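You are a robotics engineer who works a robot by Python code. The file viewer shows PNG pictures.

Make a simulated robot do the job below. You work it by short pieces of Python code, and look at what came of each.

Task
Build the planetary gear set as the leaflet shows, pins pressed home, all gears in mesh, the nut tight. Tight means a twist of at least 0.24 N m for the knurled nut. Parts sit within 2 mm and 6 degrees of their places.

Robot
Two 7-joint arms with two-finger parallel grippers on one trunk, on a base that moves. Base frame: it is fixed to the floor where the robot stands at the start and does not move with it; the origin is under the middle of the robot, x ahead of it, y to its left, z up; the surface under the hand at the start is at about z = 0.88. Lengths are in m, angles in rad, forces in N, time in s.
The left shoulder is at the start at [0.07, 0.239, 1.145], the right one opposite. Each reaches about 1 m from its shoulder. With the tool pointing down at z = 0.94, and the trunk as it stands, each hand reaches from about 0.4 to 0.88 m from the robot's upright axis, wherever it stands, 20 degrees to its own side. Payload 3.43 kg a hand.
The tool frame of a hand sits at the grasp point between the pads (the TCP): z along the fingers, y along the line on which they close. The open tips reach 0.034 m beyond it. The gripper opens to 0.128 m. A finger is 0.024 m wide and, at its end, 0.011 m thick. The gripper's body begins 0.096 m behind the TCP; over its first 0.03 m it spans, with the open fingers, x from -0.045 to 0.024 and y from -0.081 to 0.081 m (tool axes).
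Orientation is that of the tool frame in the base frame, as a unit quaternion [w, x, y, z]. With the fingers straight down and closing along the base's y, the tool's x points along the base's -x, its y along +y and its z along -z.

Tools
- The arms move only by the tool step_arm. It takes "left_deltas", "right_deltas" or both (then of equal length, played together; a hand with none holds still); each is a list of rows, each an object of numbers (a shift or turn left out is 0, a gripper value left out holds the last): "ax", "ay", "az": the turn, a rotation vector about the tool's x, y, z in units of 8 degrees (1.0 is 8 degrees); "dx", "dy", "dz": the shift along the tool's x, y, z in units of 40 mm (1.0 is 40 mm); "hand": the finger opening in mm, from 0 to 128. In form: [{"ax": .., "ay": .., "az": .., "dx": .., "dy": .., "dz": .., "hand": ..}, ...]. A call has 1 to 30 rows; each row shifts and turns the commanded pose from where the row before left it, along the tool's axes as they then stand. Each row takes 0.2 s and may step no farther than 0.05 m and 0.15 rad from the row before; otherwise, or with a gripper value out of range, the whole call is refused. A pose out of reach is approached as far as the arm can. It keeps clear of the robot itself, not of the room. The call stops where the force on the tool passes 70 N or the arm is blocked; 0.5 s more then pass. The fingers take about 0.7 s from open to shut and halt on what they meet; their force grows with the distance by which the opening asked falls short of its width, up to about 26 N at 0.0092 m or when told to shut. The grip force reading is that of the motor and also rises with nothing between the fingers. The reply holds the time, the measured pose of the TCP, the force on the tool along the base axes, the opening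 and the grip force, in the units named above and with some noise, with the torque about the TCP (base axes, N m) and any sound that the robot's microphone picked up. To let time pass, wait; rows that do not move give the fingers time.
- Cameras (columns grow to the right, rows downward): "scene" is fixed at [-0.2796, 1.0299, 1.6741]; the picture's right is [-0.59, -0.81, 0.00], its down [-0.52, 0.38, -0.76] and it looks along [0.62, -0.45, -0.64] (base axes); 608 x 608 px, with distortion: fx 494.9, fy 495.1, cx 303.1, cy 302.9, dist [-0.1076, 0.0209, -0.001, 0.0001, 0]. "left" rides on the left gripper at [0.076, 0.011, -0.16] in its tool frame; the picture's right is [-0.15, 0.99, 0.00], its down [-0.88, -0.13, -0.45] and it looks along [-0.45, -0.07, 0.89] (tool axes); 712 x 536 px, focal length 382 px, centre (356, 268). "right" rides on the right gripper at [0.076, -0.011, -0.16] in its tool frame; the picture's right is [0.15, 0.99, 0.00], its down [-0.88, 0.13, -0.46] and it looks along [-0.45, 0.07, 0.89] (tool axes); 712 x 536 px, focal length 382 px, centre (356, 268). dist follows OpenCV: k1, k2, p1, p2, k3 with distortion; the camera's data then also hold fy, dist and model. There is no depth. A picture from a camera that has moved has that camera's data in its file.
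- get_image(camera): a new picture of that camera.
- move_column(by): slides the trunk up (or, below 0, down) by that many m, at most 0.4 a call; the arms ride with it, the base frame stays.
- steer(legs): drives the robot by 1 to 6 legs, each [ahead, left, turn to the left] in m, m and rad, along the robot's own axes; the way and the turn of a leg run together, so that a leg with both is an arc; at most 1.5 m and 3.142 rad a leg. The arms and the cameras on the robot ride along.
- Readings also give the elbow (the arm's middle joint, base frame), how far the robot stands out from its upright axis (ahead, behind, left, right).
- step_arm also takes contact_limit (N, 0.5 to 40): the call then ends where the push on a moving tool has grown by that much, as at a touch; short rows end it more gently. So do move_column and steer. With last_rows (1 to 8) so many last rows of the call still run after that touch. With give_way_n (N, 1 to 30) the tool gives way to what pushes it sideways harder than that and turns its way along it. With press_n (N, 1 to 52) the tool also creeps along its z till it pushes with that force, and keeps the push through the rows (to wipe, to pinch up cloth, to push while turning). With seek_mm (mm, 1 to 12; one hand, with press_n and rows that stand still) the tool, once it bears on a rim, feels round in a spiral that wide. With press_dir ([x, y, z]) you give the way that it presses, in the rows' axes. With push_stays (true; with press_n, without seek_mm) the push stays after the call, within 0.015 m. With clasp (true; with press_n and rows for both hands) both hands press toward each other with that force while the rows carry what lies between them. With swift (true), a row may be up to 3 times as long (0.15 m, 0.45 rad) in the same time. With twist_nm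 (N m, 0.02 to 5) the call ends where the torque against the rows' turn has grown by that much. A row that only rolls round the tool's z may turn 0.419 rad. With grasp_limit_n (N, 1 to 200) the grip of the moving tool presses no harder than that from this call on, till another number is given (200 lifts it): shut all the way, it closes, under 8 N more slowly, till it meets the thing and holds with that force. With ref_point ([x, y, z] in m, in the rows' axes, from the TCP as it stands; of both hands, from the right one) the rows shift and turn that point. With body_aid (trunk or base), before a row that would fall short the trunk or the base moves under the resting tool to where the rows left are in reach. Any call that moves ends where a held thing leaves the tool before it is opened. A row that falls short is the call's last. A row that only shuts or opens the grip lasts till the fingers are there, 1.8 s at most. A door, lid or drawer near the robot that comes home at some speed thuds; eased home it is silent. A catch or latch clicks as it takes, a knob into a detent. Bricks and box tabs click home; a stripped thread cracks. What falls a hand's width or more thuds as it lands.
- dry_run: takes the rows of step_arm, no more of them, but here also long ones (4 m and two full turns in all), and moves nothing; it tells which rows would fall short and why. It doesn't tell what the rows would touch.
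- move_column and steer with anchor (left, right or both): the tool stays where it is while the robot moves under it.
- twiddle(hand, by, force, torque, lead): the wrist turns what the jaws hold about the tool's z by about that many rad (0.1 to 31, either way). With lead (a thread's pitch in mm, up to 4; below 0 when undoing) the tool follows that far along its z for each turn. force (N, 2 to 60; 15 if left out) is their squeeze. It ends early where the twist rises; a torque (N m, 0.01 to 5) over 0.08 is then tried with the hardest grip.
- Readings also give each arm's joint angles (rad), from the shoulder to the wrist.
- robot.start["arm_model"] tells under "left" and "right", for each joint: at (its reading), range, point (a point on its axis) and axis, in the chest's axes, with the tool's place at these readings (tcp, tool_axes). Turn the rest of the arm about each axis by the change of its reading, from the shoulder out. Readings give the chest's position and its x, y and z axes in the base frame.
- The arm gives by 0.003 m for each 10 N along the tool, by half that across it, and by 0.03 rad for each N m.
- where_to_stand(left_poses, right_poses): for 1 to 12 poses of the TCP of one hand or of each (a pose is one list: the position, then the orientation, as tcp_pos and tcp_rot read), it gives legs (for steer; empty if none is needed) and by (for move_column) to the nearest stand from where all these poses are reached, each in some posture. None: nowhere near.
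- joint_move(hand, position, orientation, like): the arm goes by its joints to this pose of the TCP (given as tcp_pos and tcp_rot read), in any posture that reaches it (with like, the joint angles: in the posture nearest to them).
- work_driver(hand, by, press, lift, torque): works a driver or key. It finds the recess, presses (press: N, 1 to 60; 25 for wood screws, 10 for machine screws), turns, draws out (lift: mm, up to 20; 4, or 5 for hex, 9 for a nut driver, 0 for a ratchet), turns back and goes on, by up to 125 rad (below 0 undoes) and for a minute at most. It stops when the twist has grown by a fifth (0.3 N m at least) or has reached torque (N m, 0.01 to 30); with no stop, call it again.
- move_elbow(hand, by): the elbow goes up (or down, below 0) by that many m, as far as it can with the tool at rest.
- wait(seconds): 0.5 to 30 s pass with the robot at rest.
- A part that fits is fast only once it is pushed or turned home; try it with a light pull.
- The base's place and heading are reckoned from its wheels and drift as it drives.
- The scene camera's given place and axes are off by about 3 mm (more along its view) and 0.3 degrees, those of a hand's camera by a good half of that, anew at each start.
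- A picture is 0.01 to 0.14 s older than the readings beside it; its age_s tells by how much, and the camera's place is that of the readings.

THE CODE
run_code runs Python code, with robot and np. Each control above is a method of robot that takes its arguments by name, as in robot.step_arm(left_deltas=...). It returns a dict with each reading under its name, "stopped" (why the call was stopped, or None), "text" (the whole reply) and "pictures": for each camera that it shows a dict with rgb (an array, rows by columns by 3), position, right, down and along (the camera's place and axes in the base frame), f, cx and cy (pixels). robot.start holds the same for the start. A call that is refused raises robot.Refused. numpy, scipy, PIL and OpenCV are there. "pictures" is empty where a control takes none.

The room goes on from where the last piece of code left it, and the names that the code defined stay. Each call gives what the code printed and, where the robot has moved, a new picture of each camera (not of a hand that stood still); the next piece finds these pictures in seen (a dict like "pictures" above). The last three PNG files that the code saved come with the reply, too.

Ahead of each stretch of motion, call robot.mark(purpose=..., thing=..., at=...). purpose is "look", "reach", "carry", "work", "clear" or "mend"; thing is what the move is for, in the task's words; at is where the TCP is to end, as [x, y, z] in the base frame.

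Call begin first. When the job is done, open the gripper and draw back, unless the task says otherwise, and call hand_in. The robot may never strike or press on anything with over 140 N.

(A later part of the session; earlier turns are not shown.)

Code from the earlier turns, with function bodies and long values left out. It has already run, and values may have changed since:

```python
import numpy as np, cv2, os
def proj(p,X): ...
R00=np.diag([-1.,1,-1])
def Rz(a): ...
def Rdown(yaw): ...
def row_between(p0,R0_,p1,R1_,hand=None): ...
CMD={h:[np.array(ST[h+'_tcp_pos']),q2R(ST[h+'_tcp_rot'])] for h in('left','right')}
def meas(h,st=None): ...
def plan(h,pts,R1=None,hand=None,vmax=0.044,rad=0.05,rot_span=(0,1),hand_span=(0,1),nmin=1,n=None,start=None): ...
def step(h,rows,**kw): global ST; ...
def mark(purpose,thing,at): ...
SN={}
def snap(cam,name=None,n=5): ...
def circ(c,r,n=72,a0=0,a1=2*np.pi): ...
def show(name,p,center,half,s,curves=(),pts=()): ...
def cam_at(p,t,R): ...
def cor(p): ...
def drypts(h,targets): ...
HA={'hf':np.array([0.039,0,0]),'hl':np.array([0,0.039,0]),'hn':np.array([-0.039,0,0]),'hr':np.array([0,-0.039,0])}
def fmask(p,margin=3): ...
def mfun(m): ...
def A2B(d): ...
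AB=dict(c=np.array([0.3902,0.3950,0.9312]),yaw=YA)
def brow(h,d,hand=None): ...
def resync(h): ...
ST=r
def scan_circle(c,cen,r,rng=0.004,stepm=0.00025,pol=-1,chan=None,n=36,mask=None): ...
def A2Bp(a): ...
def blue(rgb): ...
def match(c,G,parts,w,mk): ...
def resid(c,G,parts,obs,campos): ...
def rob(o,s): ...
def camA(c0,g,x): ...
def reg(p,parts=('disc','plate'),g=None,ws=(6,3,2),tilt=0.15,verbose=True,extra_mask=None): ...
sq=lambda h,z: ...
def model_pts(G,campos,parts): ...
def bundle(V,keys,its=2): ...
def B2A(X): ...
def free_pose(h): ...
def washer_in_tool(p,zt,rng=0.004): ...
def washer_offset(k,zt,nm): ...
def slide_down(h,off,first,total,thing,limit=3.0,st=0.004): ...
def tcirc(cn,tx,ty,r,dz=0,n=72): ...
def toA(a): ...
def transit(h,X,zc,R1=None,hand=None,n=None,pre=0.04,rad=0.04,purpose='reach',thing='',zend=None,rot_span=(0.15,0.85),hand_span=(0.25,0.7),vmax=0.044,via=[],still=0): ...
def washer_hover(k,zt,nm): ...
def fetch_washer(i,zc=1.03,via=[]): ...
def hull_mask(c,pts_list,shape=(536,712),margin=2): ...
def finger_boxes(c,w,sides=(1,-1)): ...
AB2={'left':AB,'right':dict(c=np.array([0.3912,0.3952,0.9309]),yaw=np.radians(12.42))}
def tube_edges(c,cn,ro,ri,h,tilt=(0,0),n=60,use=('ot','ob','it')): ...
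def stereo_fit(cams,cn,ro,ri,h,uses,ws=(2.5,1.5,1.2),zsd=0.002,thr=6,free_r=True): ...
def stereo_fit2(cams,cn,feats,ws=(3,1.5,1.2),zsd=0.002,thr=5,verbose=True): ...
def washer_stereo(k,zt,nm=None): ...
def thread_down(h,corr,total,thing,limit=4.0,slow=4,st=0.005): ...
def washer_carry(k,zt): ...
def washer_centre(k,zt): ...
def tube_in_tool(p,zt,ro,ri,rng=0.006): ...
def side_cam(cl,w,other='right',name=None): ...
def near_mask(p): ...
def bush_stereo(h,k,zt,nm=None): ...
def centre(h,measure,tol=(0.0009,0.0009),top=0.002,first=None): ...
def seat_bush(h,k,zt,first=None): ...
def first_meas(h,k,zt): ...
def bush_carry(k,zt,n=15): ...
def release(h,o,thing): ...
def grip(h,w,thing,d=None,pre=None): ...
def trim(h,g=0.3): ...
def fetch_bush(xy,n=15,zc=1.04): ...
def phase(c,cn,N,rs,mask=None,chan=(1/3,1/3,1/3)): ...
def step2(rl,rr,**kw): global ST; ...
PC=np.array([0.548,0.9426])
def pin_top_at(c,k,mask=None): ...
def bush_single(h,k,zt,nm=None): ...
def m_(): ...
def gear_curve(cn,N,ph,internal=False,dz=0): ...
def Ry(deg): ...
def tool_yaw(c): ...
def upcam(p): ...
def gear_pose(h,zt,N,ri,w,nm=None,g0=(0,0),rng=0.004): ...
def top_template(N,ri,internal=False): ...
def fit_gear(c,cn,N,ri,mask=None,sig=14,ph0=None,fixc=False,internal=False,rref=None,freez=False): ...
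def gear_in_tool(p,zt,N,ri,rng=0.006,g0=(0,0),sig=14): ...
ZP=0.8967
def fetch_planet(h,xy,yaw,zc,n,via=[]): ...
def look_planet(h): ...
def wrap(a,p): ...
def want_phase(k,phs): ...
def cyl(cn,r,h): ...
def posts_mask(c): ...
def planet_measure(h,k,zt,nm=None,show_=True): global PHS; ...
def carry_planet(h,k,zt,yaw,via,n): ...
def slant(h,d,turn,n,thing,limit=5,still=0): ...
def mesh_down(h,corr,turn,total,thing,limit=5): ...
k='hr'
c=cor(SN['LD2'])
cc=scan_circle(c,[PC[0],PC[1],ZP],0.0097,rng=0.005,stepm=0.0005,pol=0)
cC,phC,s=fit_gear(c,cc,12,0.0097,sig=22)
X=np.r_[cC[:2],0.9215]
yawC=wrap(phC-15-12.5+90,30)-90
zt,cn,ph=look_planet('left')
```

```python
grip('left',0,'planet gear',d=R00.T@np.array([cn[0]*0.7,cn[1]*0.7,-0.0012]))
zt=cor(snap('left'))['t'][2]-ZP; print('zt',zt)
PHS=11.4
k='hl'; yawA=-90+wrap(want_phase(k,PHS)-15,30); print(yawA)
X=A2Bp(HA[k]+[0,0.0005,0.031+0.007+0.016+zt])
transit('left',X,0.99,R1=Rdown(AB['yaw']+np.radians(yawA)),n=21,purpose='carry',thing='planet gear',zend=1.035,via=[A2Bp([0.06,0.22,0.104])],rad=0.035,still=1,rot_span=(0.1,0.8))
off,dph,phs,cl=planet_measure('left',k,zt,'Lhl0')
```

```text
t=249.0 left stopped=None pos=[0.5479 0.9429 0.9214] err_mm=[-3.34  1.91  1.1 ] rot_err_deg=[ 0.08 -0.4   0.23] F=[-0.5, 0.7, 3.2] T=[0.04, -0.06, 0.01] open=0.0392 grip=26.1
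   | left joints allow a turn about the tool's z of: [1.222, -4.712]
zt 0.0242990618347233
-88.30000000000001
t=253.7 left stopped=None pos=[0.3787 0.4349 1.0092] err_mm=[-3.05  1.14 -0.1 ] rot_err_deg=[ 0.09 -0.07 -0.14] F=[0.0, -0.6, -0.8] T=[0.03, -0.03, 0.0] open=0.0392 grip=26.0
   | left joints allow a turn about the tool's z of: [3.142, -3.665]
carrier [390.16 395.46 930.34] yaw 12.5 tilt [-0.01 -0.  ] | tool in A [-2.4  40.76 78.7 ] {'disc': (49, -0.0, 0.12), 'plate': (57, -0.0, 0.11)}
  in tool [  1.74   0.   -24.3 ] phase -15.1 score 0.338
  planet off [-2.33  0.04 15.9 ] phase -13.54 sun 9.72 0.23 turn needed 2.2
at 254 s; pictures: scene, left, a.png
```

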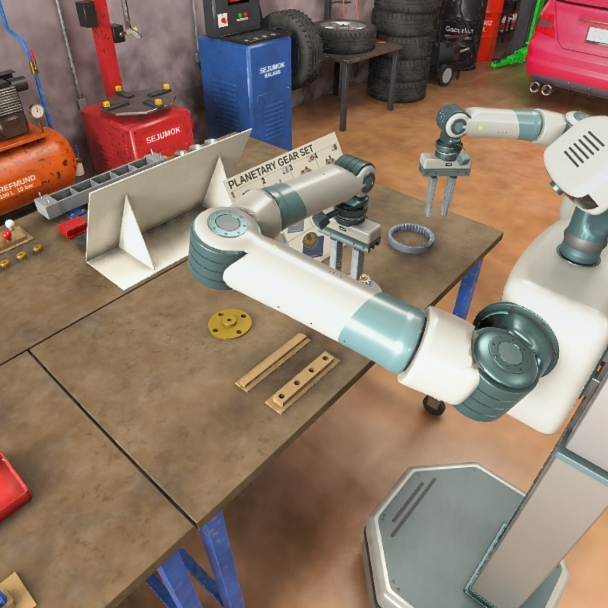

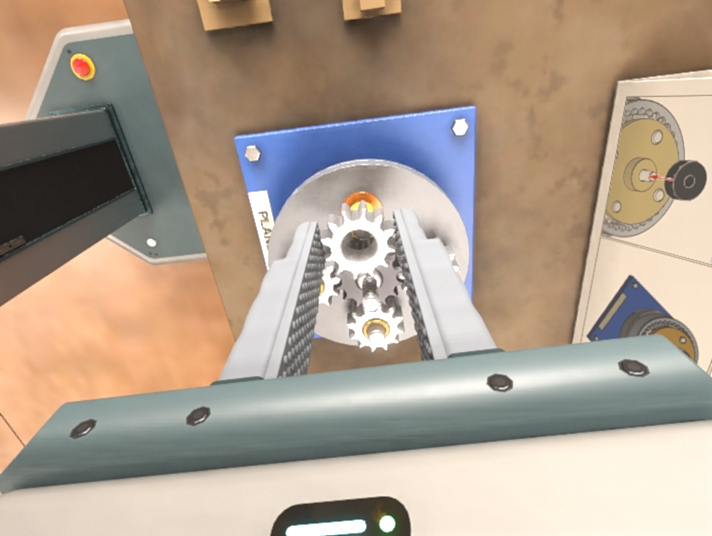

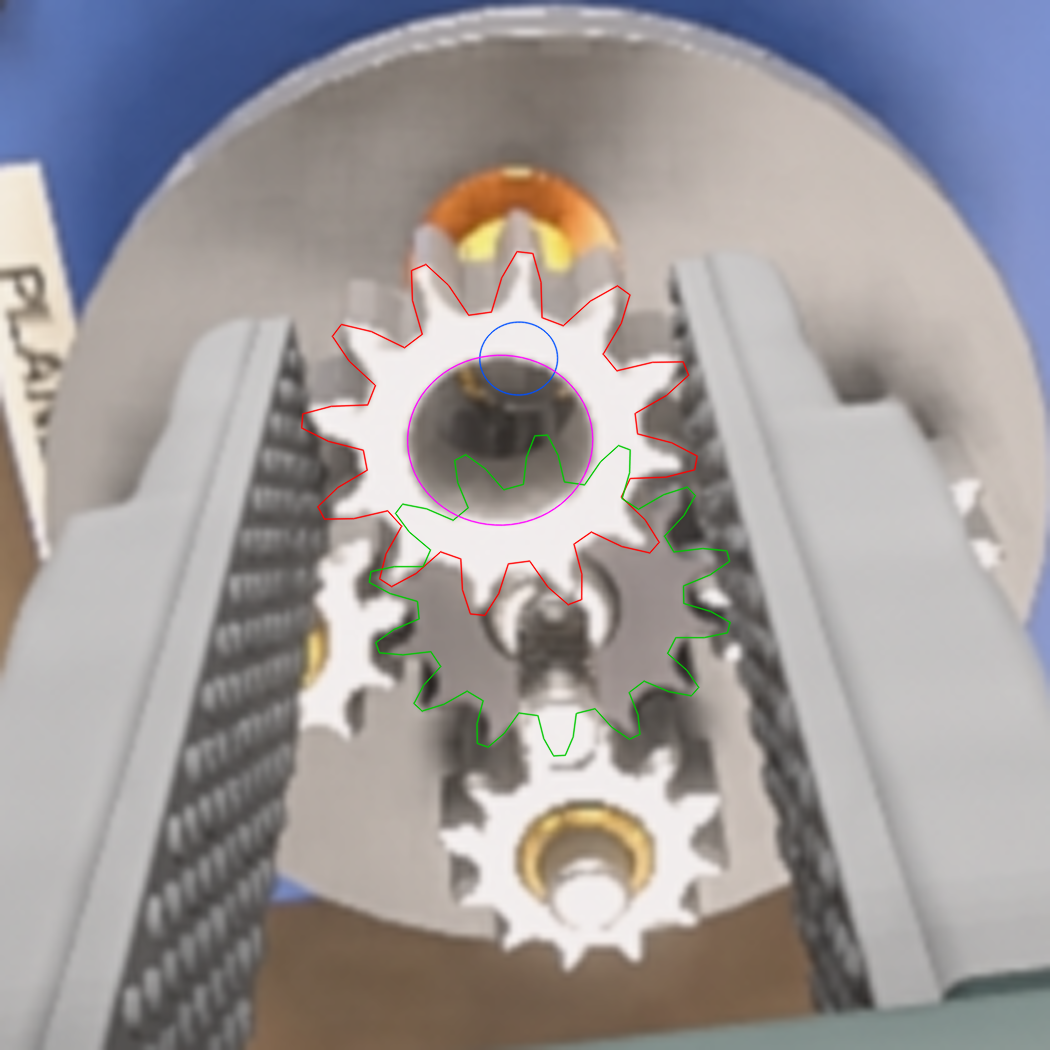

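```python
slant('left',[0.0022,-0.0002,-0.0135],0.3,5,'planet gear',still=1)
off,dph,phs,cl=planet_measure('left',k,zt,'Lhl1')
```

```text
t=255.2 left stopped=None pos=[0.3826 0.4343 0.9966] err_mm=[-1.34  0.26  0.8 ] rot_err_deg=[-0.28 -0.36  0.13] F=[-0.2, 0.5, 0.5] T=[-0.01, 0.0, 0.01] open=0.0392 grip=26.2
   | left joints allow a turn about the tool's z of: [3.142, -3.491]
carrier [390.25 395.05 930.21] yaw 12.6 tilt [-0.04 -0.01] | tool in A [ 1.34 40.21 65.6 ] {'disc': (46, -0.01, 0.12), 'plate': (56, -0.0, 0.1)}
  in tool [  1.76   0.   -24.3 ] phase -15.14 score 0.345
  planet off [ 1.54 -0.67  2.81] phase -13.12 sun 10.29 0.25 turn needed 1.12
at 255 s; pictures: scene, left, a.png
```

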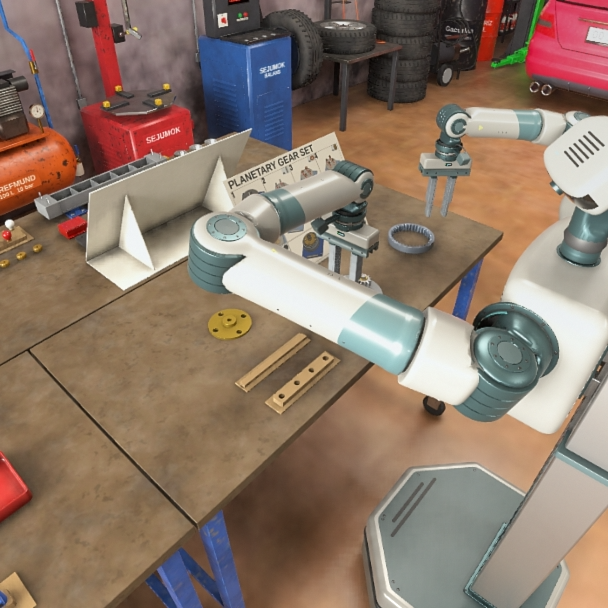

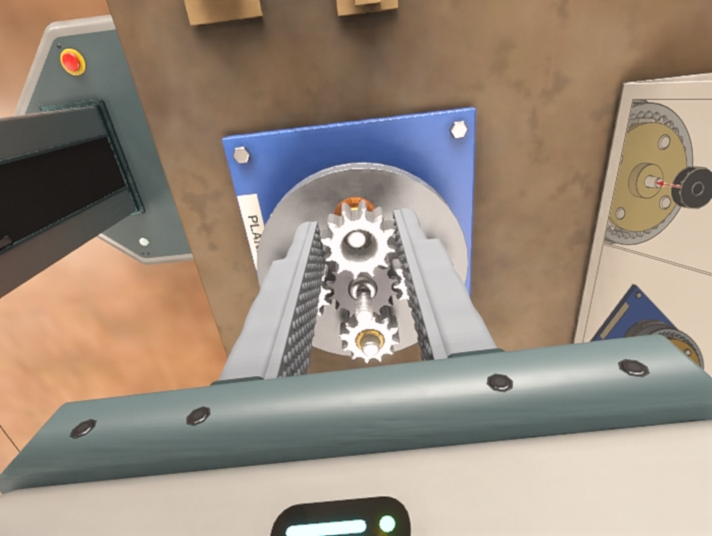

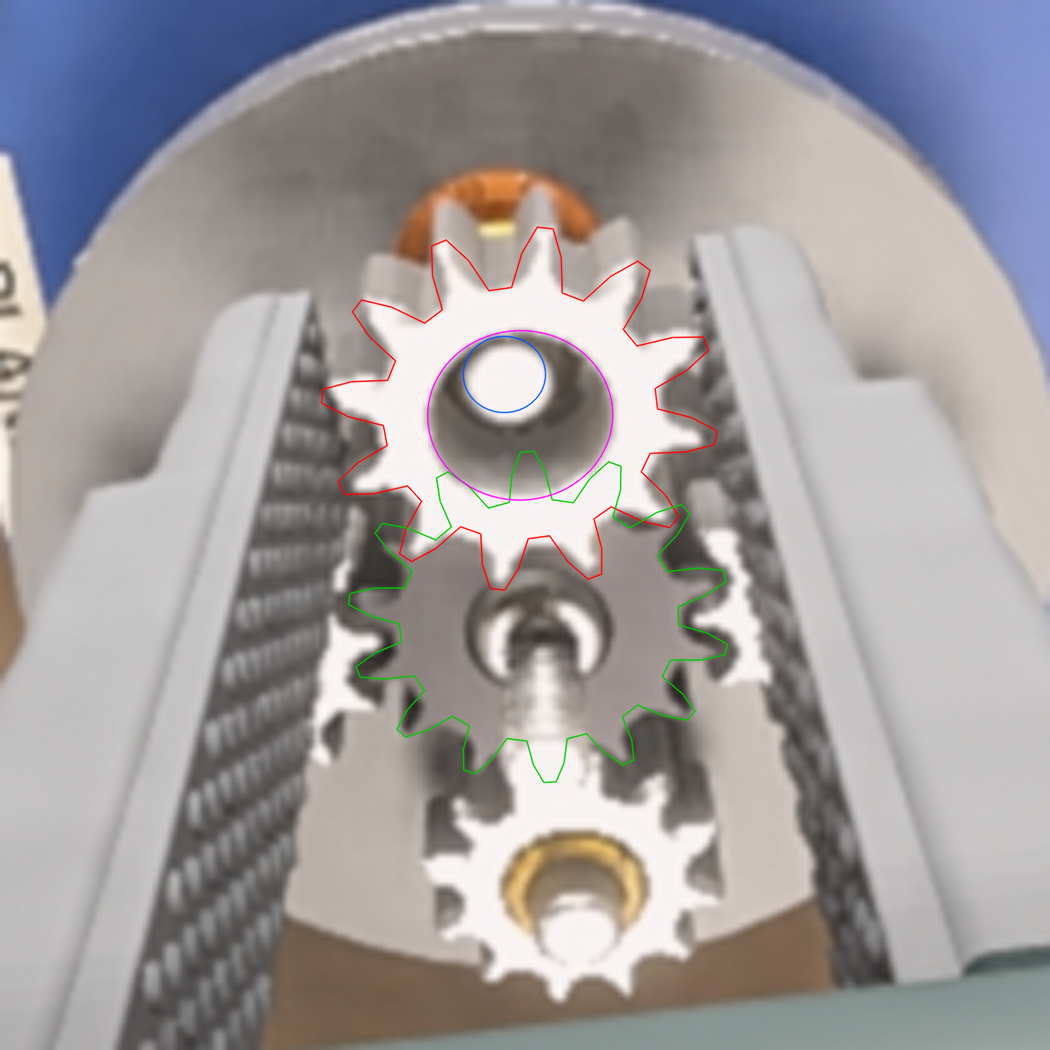

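```python
p,R=CMD['left']; mark('carry','planet gear',meas('left')[0]+A2B([-0.0014,0.0002,-0.022]))
rows=[row_between(p,R,p+A2B([-0.0016,0.0002,-0.0005]),Rz(np.radians(0.2))@R),brow('left',[0,0,-0.0008])]
rows+=[brow('left',[0,0,-0.0016])]*5+[brow('left',[0,0,-0.0033])]*4
r=step('left',rows,contact_limit=5)
if r['stopped']: resync('left')
off,dph,phs,cl=planet_measure('left',k,zt,'Lhl2')
```

```text
t=258.3 left stopped=stopped in row 11 (left hand): the force on the tool changed by as much as was asked; the commanded pose now lies on the row's line, as far along as the tool got pos=[0.3809 0.4332 0.9754] err_mm=[-1.44 -0.69  2.1 ] rot_err_deg=[-0.19 -0.43  0.41] F=[-0.2, 0.6, -0.2] T=[-0.02, 0.0, 0.05] open=0.0392 grip=25.9
   | left joints allow a turn about the tool's z of: [3.142, -2.967]
   | stopped in row 11 (left hand): the force on the tool changed by as much as was asked; the commanded pose now lies on the row's line, as far along as the tool got
carrier [390.44 394.81 930.37] yaw 12.61 tilt [-0.03 -0.05] | tool in A [-0.18 40.1  44.72] {'disc': (44, 0.0, 0.12), 'plate': (54, 0.0, 0.12)}
  in tool [  1.86   0.02 -24.3 ] phase -15.29 score 0.329
  planet off [  0.06  -0.86 -18.07] phase -12.74 sun 10.3 0.2 turn needed 0.72
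at 258 s; pictures: scene, left, a.png
```

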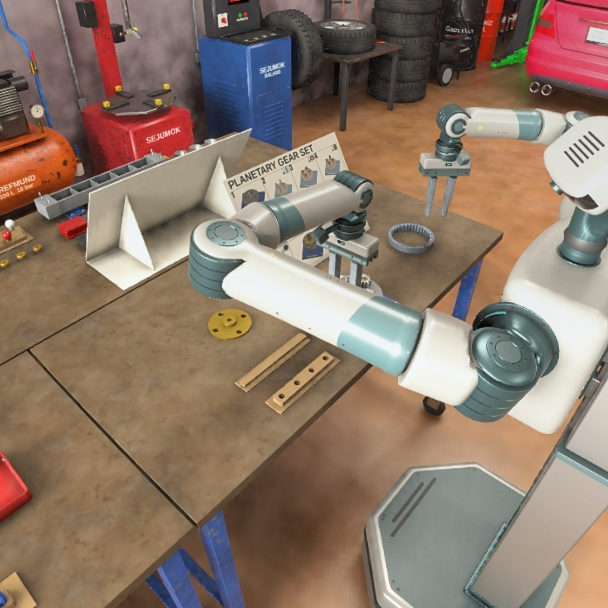

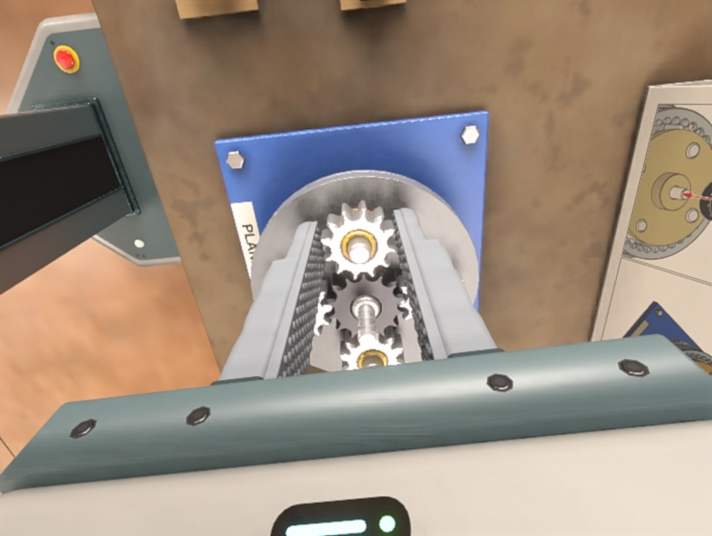

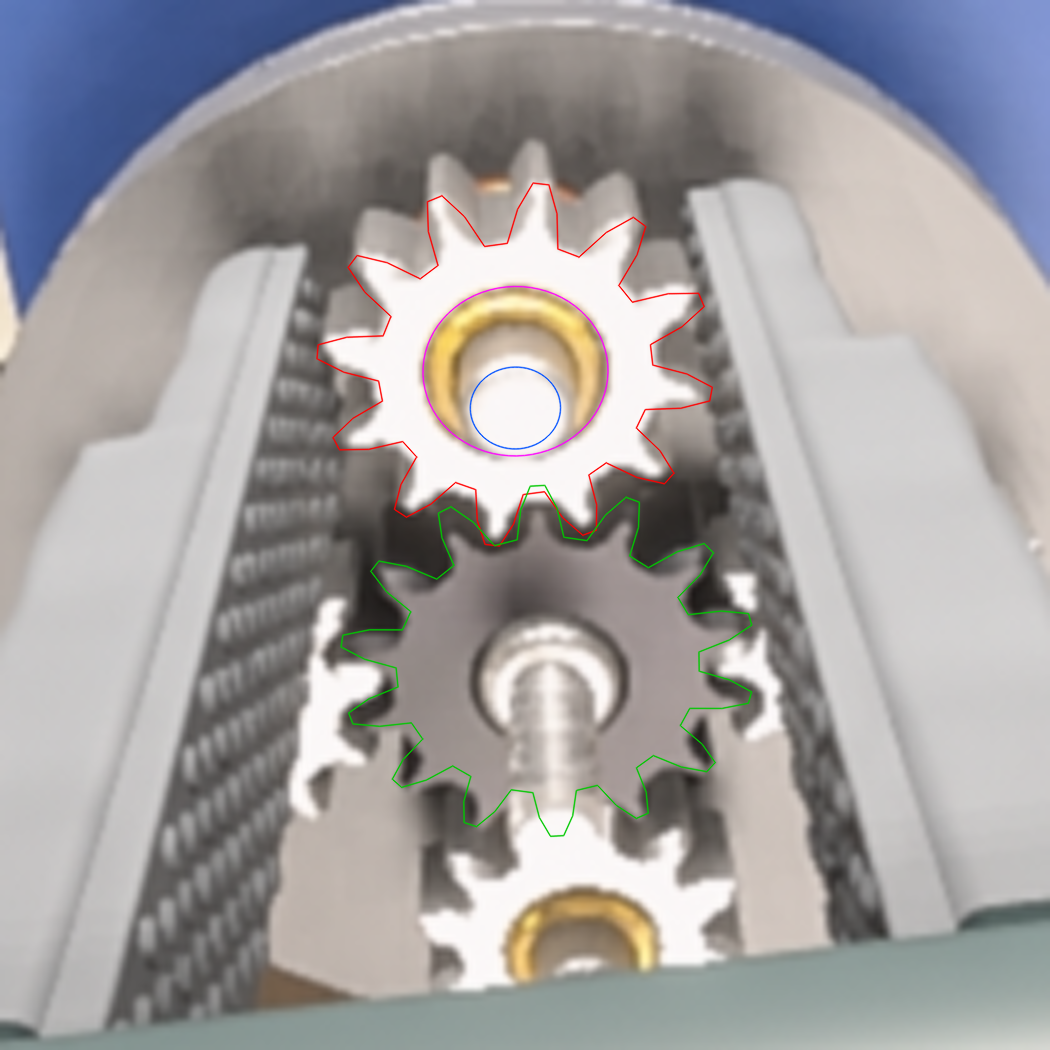

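```python
pl=SN['Lhl2']
CV=np.array([0.514,0.667,0.90])
for xyz,ya in [((0.11,0.19,0.19),-45),((0.10,0.17,0.16),-45),((0.12,0.20,0.22),-50),((0.09,0.17,0.17),-55),((0.09,0.17,0.17),-35)]:
    X=A2Bp(np.array(xyz)); R=Rdown(AB['yaw']+np.radians(ya)); c=cam_at(pl,X,R)
    a=proj(c,circ(A2Bp([0,0,0.02]),0.075)); b=proj(c,circ(CV,0.05))
    print(xyz,ya,np.round(X,3),a.min(0).round(),a.max(0).round(),b.min(0).round(),b.max(0).round())
    drypts('left',[(X,AB['yaw']+np.radians(ya))])
```

```text
(0.11, 0.19, 0.19) -45 [0.457 0.605 1.121] [ 66. 190.] [227. 330.] [392. 111.] [495. 214.]
every row is in reach
(0.1, 0.17, 0.16) -45 [0.451 0.583 1.091] [ 61. 187.] [237. 340.] [418. 101.] [530. 215.]
every row is in reach
(0.12, 0.2, 0.22) -50 [0.464 0.616 1.151] [ 87. 202.] [233. 329.] [377. 104.] [473. 202.]
every row is in reach
(0.09, 0.17, 0.17) -55 [0.441 0.581 1.101] [110. 224.] [271. 361.] [424.  83.] [535. 198.]
every row is in reach
(0.09, 0.17, 0.17) -35 [0.441 0.581 1.101] [ 55. 152.] [232. 312.] [421. 132.] [527. 236.]
every row is in reach
at 258 s; pictures: scene
```

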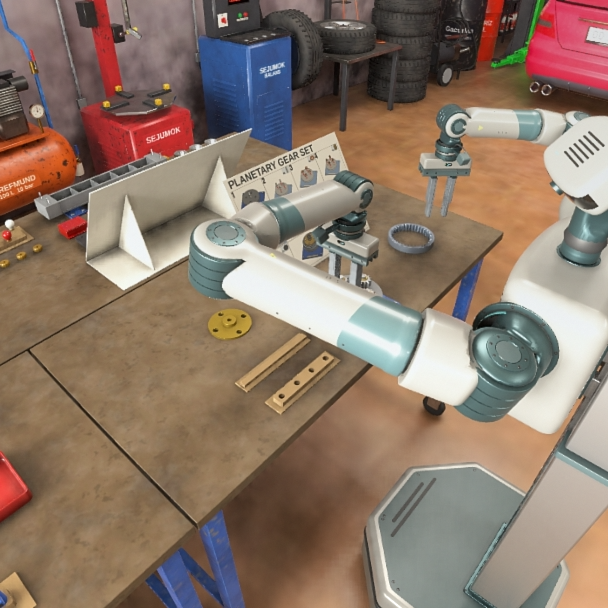

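```python
release('left',46,'planet gear')
X=A2Bp(np.array([0.10,0.175,0.16])); mark('clear','planet gear',X); p=CMD['left'][0].copy()
rows,_=plan('left',[[p[0],p[1],1.05],X],R1=Rdown(AB['yaw']+np.radians(-42)),rad=0.04,rot_span=(0.25,1),n=12)
print(robot.dry_run(left_deltas=rows)['text'])
step('left',rows)
p=snap('left','Lpark'); p['open']=0.046; cL=reg(p,g=AB2['left'])
_,phs,s=fit_gear(cL,[0,0,0.0187],14,0.009,mask=mfun(posts_mask(cL)),fixc=True,ph0=PHS,rref=0.0145); print('sun',phs,s)
cur=[gear_curve([0,0,0.0187],14,phs)]; PPH={}
for k in HA:
    cn,ph,s=fit_gear(cL,HA[k]+[0,0,0.0187],12,0.0097,sig=22,fixc=True,ph0=want_phase(k,PHS)); PPH[k]=ph; print(k,round(ph,2),round(want_phase(k,PHS),2),round(s,2)); cur.append(gear_curve(cn,12,ph))
show('a.png',cL,[0,0,0.018],(100,90),6,cur)
show('b.png',cL,[0,0,0.018],(100,90),6,[])
```

```text
t=259.2 left stopped=None pos=[0.3804 0.4346 0.9765] err_mm=[-0.5  1.4  1.1] rot_err_deg=[-0.19 -0.43  0.41] F=[-0.7, 0.5, -1.0] T=[-0.01, 0.03, 0.03] open=0.0461 grip=0.0
   | left joints allow a turn about the tool's z of: [3.142, -2.967]
every row is in reach
t=262.1 left stopped=None pos=[0.4496 0.5889 1.0923] err_mm=[-0.45  1.2   1.3 ] rot_err_deg=[-0.14 -0.08  0.43] F=[0.0, 0.5, -0.1] T=[0.0, 0.02, 0.02] open=0.0461 grip=0.1
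   | left joints allow a turn about the tool's z of: [3.491, -2.967]
carrier [391.35 394.17 931.43] yaw 12.62 tilt [ 0.01 -0.06] | tool in A [ 99.23 177.13 160.45] {'disc': (67, 0.13, 0.13), 'plate': (52, -0.13, 0.13)}
sun 12.424553571428572 0.16416347824764405
hf 2.92 1.7 0.2
hl -12.03 -13.3 0.22
hn 1.59 1.7 0.25
hr -13.44 -13.3 0.18
at 262 s; pictures: scene, left, a.png, b.png
```

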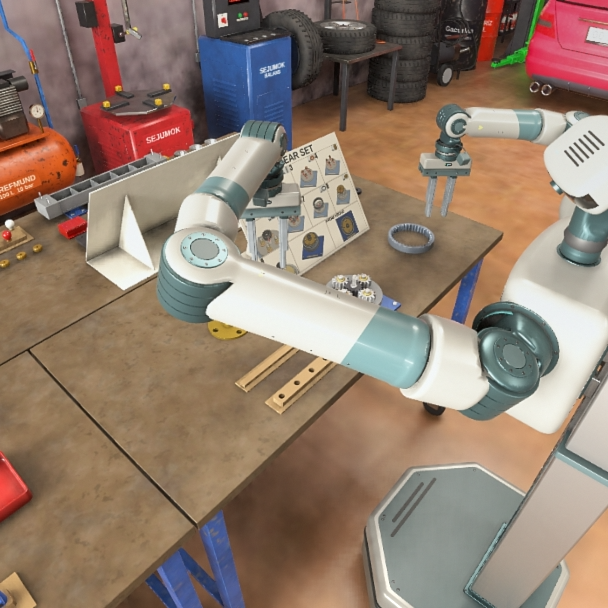

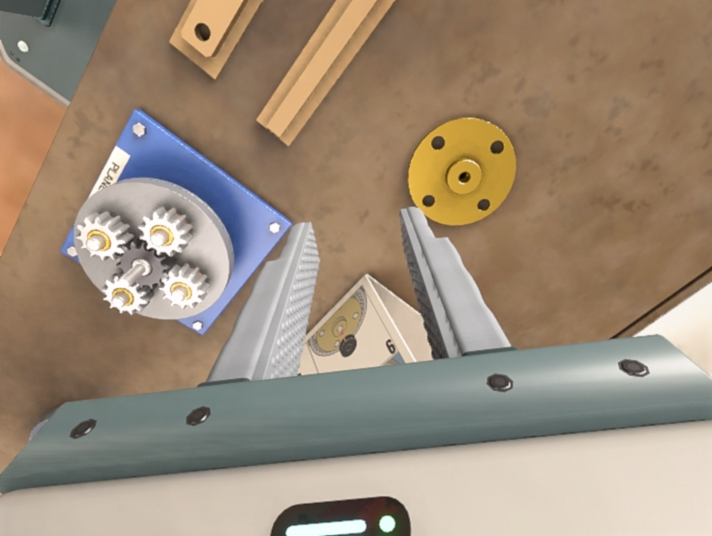

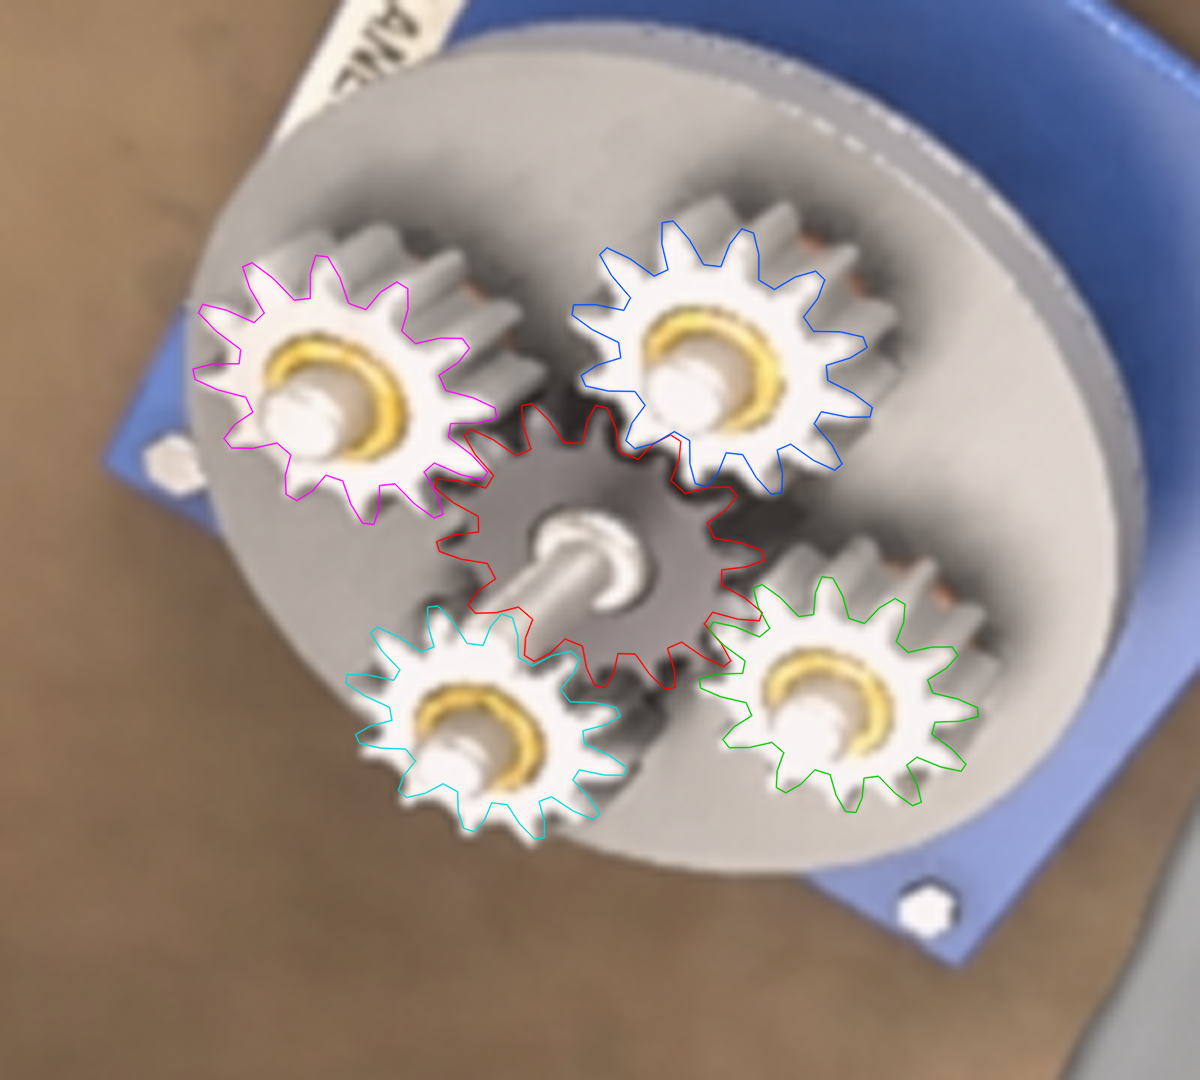

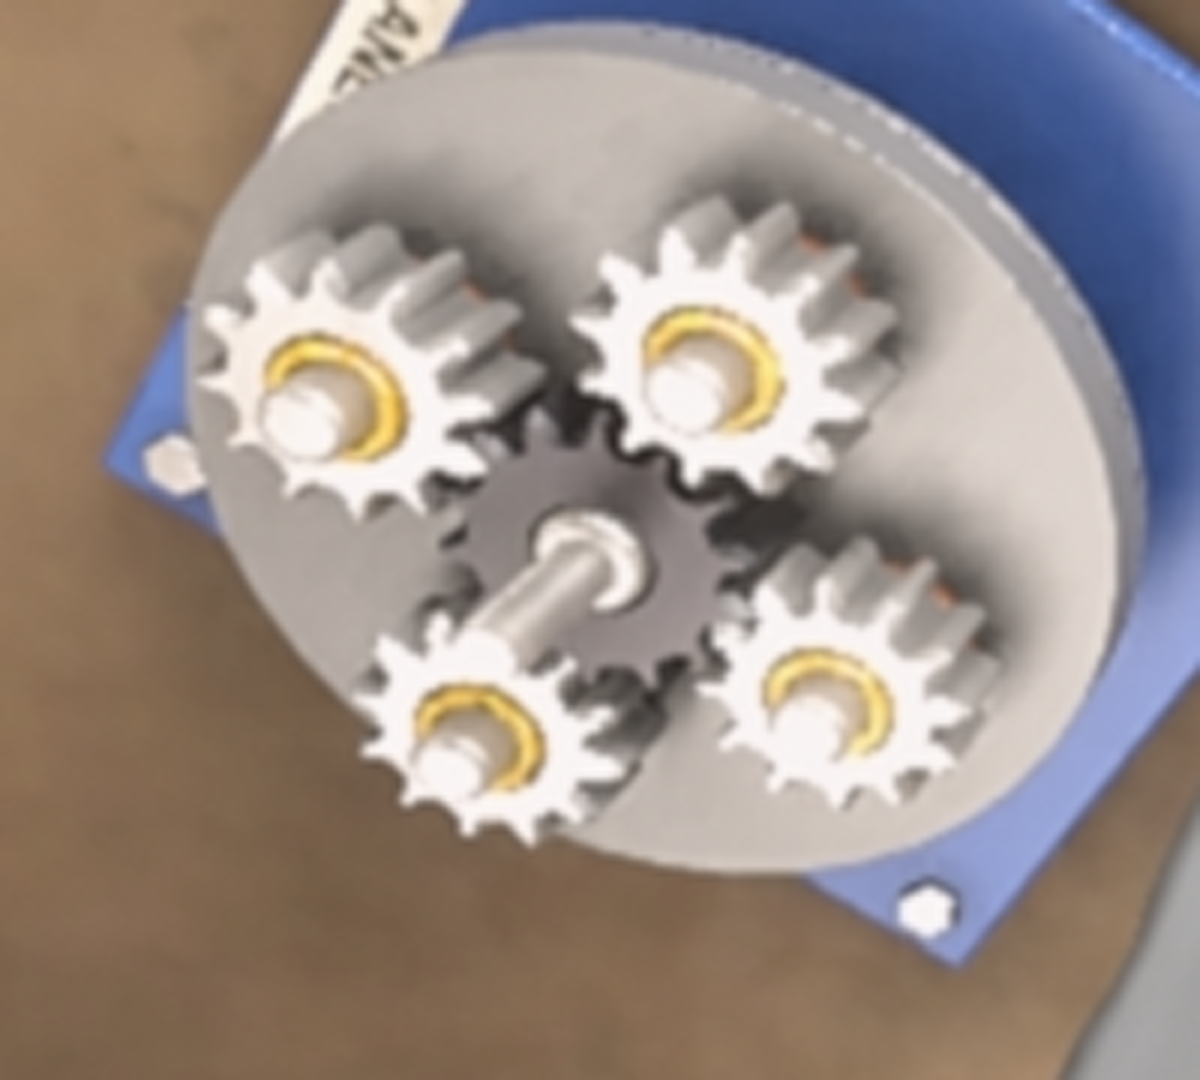

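```python
pr=snap('right','Rring1'); pr['open']=0.034; c=cor(pr); mk=mfun(fmask(pr))
print(c['t'],tool_yaw(c))
for z in (0.893,0.897,0.899,0.901,0.905,0.909):
    cc=scan_circle(c,[0.519,0.058,z],0.0665,rng=0.008,stepm=0.001,pol=-1,chan=(0,0,1),mask=mk,n=72)
    cn,ph,s=fit_gear(c,cc,38,0.05,mask=mk,internal=True,rref=0.0635,sig=22)
    print(z,cc,cn,ph,s)
    if z==0.899: cur=[gear_curve(cn,38,ph,True),circ(cn,0.0665),circ(cn*[1,1,0]+[0,0,0.881],0.0665)]; c0=cn
show('a.png',c,c0,(110,105),5,cur); show('b.png',c,c0,(110,105),5)
```

```text
[0.4877 0.0057 1.0013] -32.155261498558055
0.893 [0.523 0.058 0.893] [0.5231 0.0561 0.893 ] -2.925458862328865 0.26341652248183756
0.897 [0.521 0.056 0.897] [0.5221 0.0554 0.897 ] -3.0399971033173214 0.3206776458635631
0.899 [0.521 0.056 0.899] [0.5215 0.055  0.899 ] -3.0789164697551135 0.34636845631363494
0.901 [0.521 0.055 0.901] [0.5209 0.0548 0.901 ] -3.0339719544493207 0.3490559843341913
0.905 [0.52  0.055 0.905] [0.5193 0.0545 0.905 ] -3.013629100554012 0.30327875050775377
0.909 [0.517 0.052 0.909] [0.5176 0.0522 0.909 ] -3.088301155123112 0.18278135149027447
at 262 s; pictures: a.png, b.png
```

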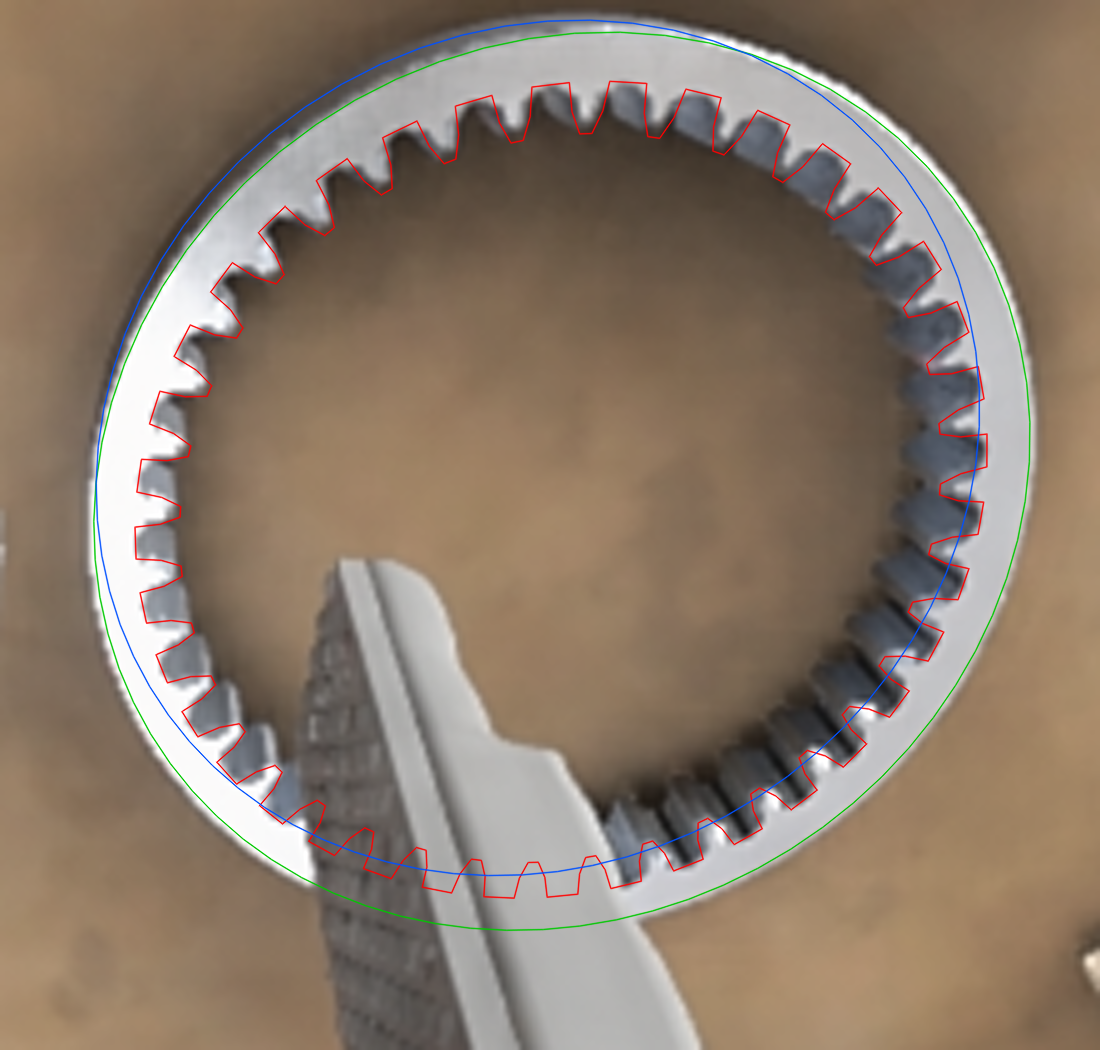

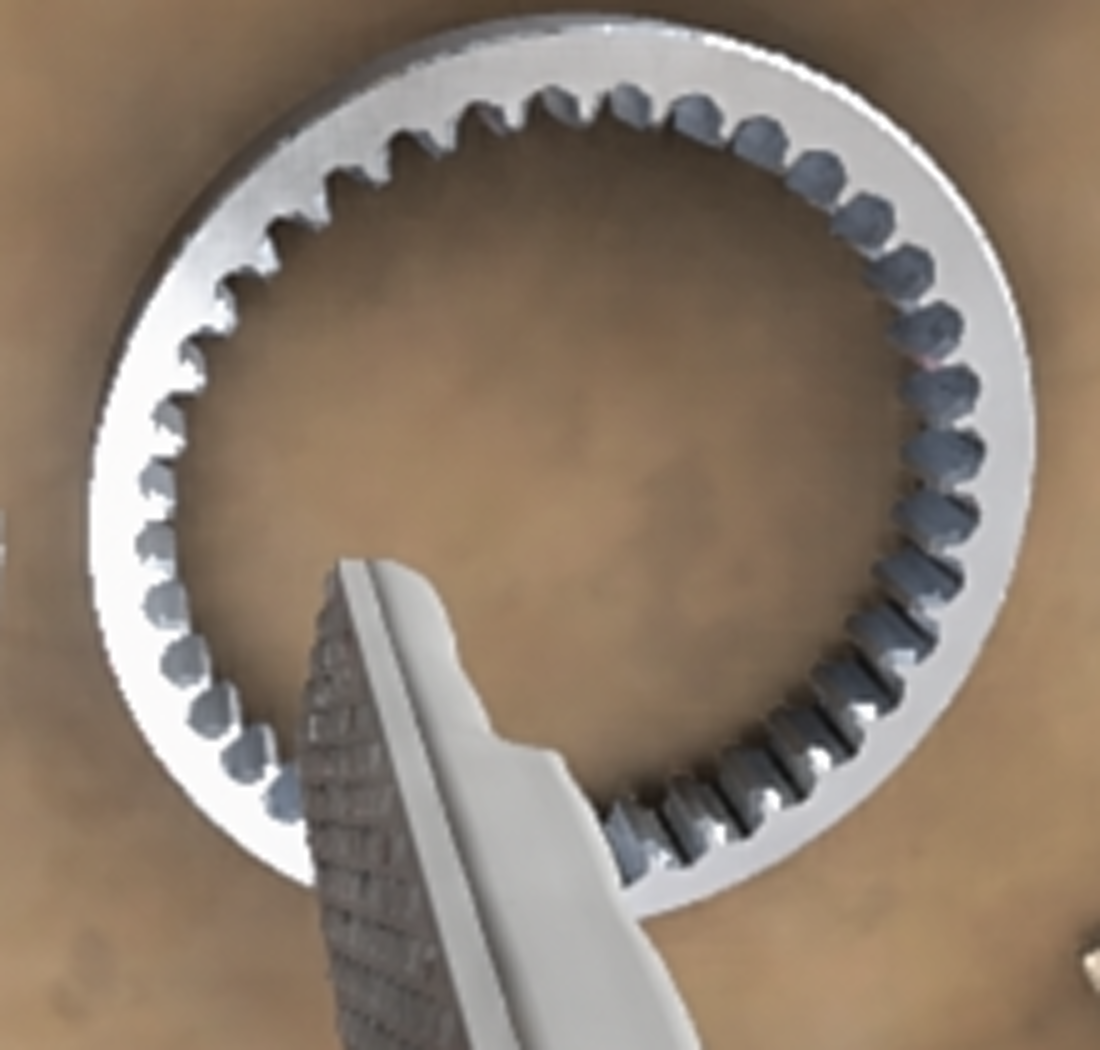

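```python
RC=np.array([0.5212,0.0549,0.900]); yawR=np.radians(-31.47)
X=RC+Rz(yawR)@np.array([0,-0.0605,0]); X[2]=0.9195; mark('reach','ring gear',X)
rows,_=plan('right',[[X[0],X[1],0.96],X],R1=Rdown(yawR),hand=28,n=7,rad=0.02,rot_span=(0,0.6))
step('right',rows+[dict(dz=0)])
def ring_in_tool(p,zt,g0=(0,0.0605),ph0=None):
    uc=upcam(p); mk=mfun(fmask(p,1))
    cn,ph,s=fit_gear(uc,[g0[0],g0[1],-zt],38,0.05,mask=mk,internal=True,rref=0.0635,sig=22,ph0=ph0); return cn,ph,s,uc
pr=snap('right','Rring2'); pr['open']=0.028; c=cor(pr); print(c['t'])
for z in (0.898,0.899,0.900,0.901,0.902):
    cn,ph,s,uc=ring_in_tool(pr,c['t'][2]-z); print(z,np.round(cn*1e3,2),round(ph,2),round(s,3),'gap at',round(wrap(ph+360/76-270,360/38),2))
cn,ph,s,uc=ring_in_tool(pr,c['t'][2]-0.900)
show('a.png',uc,cn,(170,150),3,[gear_curve(cn,38,ph,True),circ(cn,0.067)])
```

```text
t=264.6 right stopped=None pos=[0.4901 0.0024 0.9199] err_mm=[ 0.48 -0.9   0.4 ] rot_err_deg=[0.14 0.08 0.04] F=[0.5, 0.2, -0.6] T=[0.04, -0.01, 0.01] open=0.0279 grip=0.0
   | right joints allow a turn about the tool's z of: [4.538, -1.396]
[0.4896 0.0024 0.92  ]
0.898 [  0.    61.92 -21.97] 0.15 0.325 gap at 0.15
0.899 [ -0.31  61.49 -20.97] 0.26 0.337 gap at 0.26
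0.9 [ -0.59  61.02 -19.97] 0.19 0.335 gap at 0.19
0.901 [ -0.97  60.82 -18.97] 0.25 0.321 gap at 0.25
0.902 [ -1.42  60.14 -17.97] 0.15 0.306 gap at 0.15
at 265 s; pictures: scene, right, a.png
```

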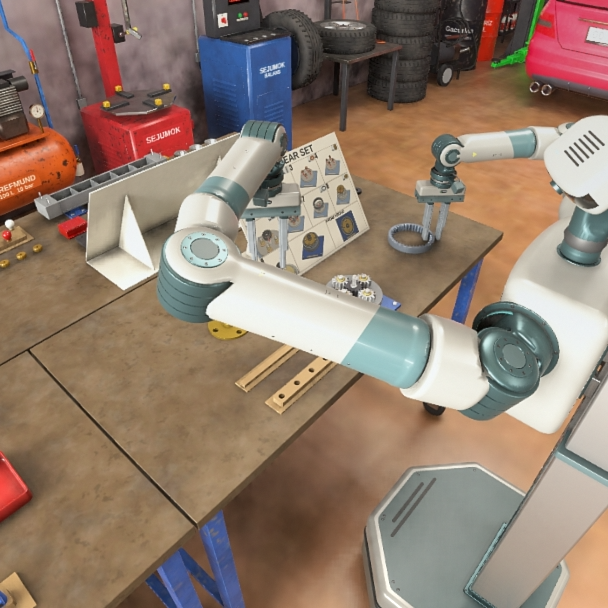

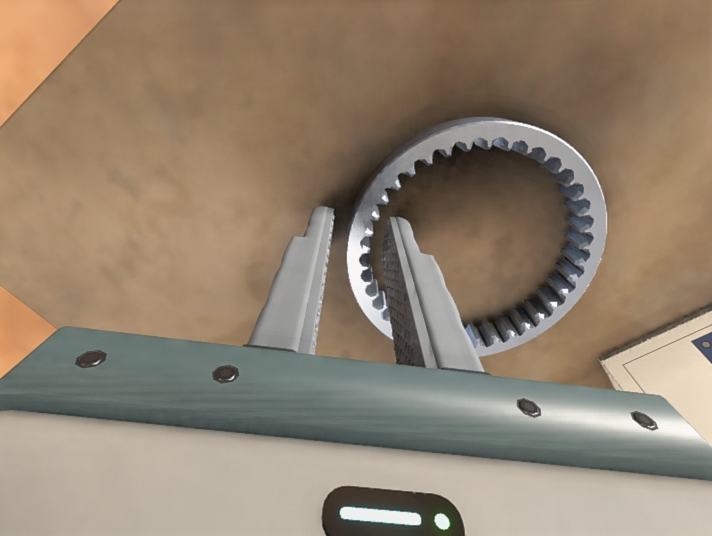

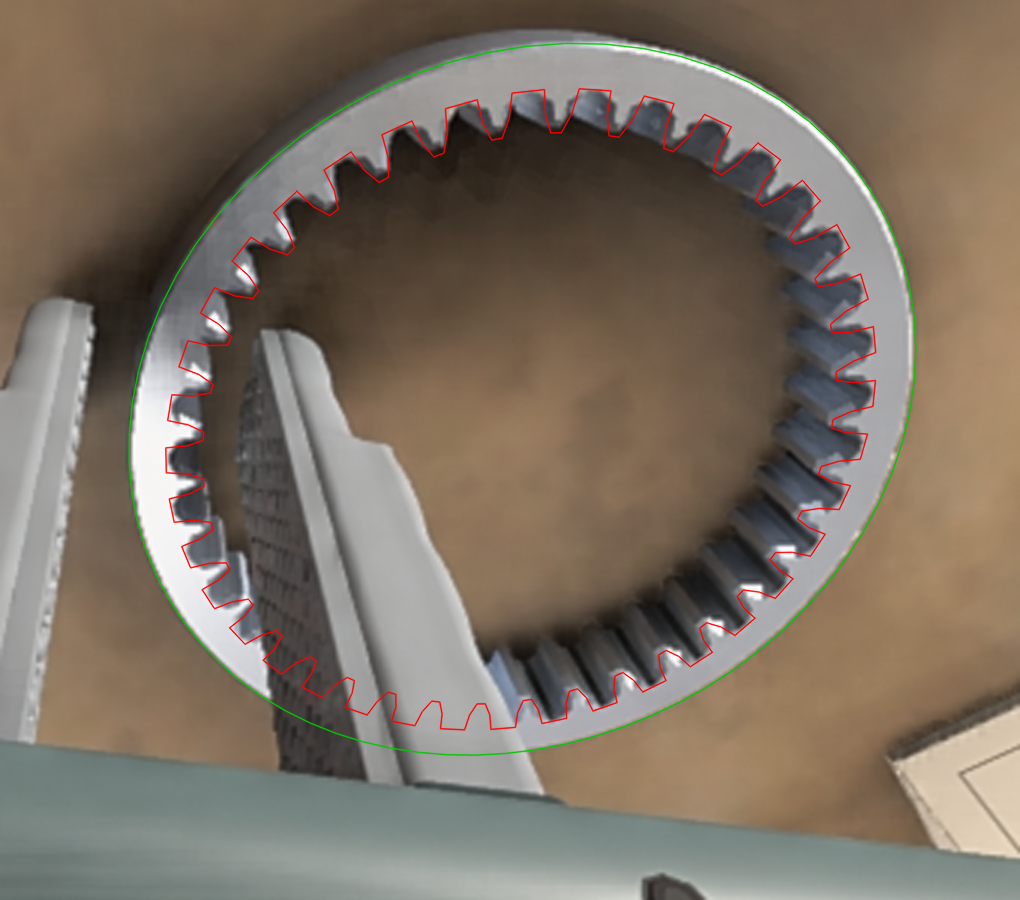

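```python
w0=robot.wait(seconds=0.5) if False else None
grip('right',0,'ring gear',d=R00.T@np.array([-0.0002,0.0007,-0.0012]))
pr=snap('right','Rring3'); pr['open']=ST['right_opening']+0.0014; c=cor(pr); print(c['t'])
for z in (0.898,0.899,0.900,0.901):
    cn,ph,s,uc=ring_in_tool(pr,c['t'][2]-z); print(z,np.round(cn*1e3,2),round(ph,2),round(s,3),'gap at',round(wrap(ph+360/76-270,360/38),2))
cn,ph,s,uc=ring_in_tool(pr,c['t'][2]-0.8995)
show('a.png',uc,cn,(170,150),3,[gear_curve(cn,38,ph,True),circ(cn,0.067)])
```

```text
t=265.7 right stopped=None pos=[0.4899 0.0034 0.9205] err_mm=[ 0.09 -0.6   2.2 ] rot_err_deg=[ 0.08 -0.14  0.04] F=[0.3, -1.7, 0.7] T=[-0.04, -0.12, -0.14] open=0.0122 grip=25.9
   | right joints allow a turn about the tool's z of: [4.538, -1.396]
[0.4898 0.0034 0.9201]
0.898 [  0.18  61.78 -22.07] 0.43 0.324 gap at 0.43
0.899 [  0.    61.28 -21.07] 0.41 0.338 gap at 0.41
0.9 [ -0.18  60.73 -20.07] 0.51 0.338 gap at 0.51
0.901 [ -0.53  60.43 -19.07] 0.55 0.325 gap at 0.55
at 266 s; pictures: scene, right, a.png
```

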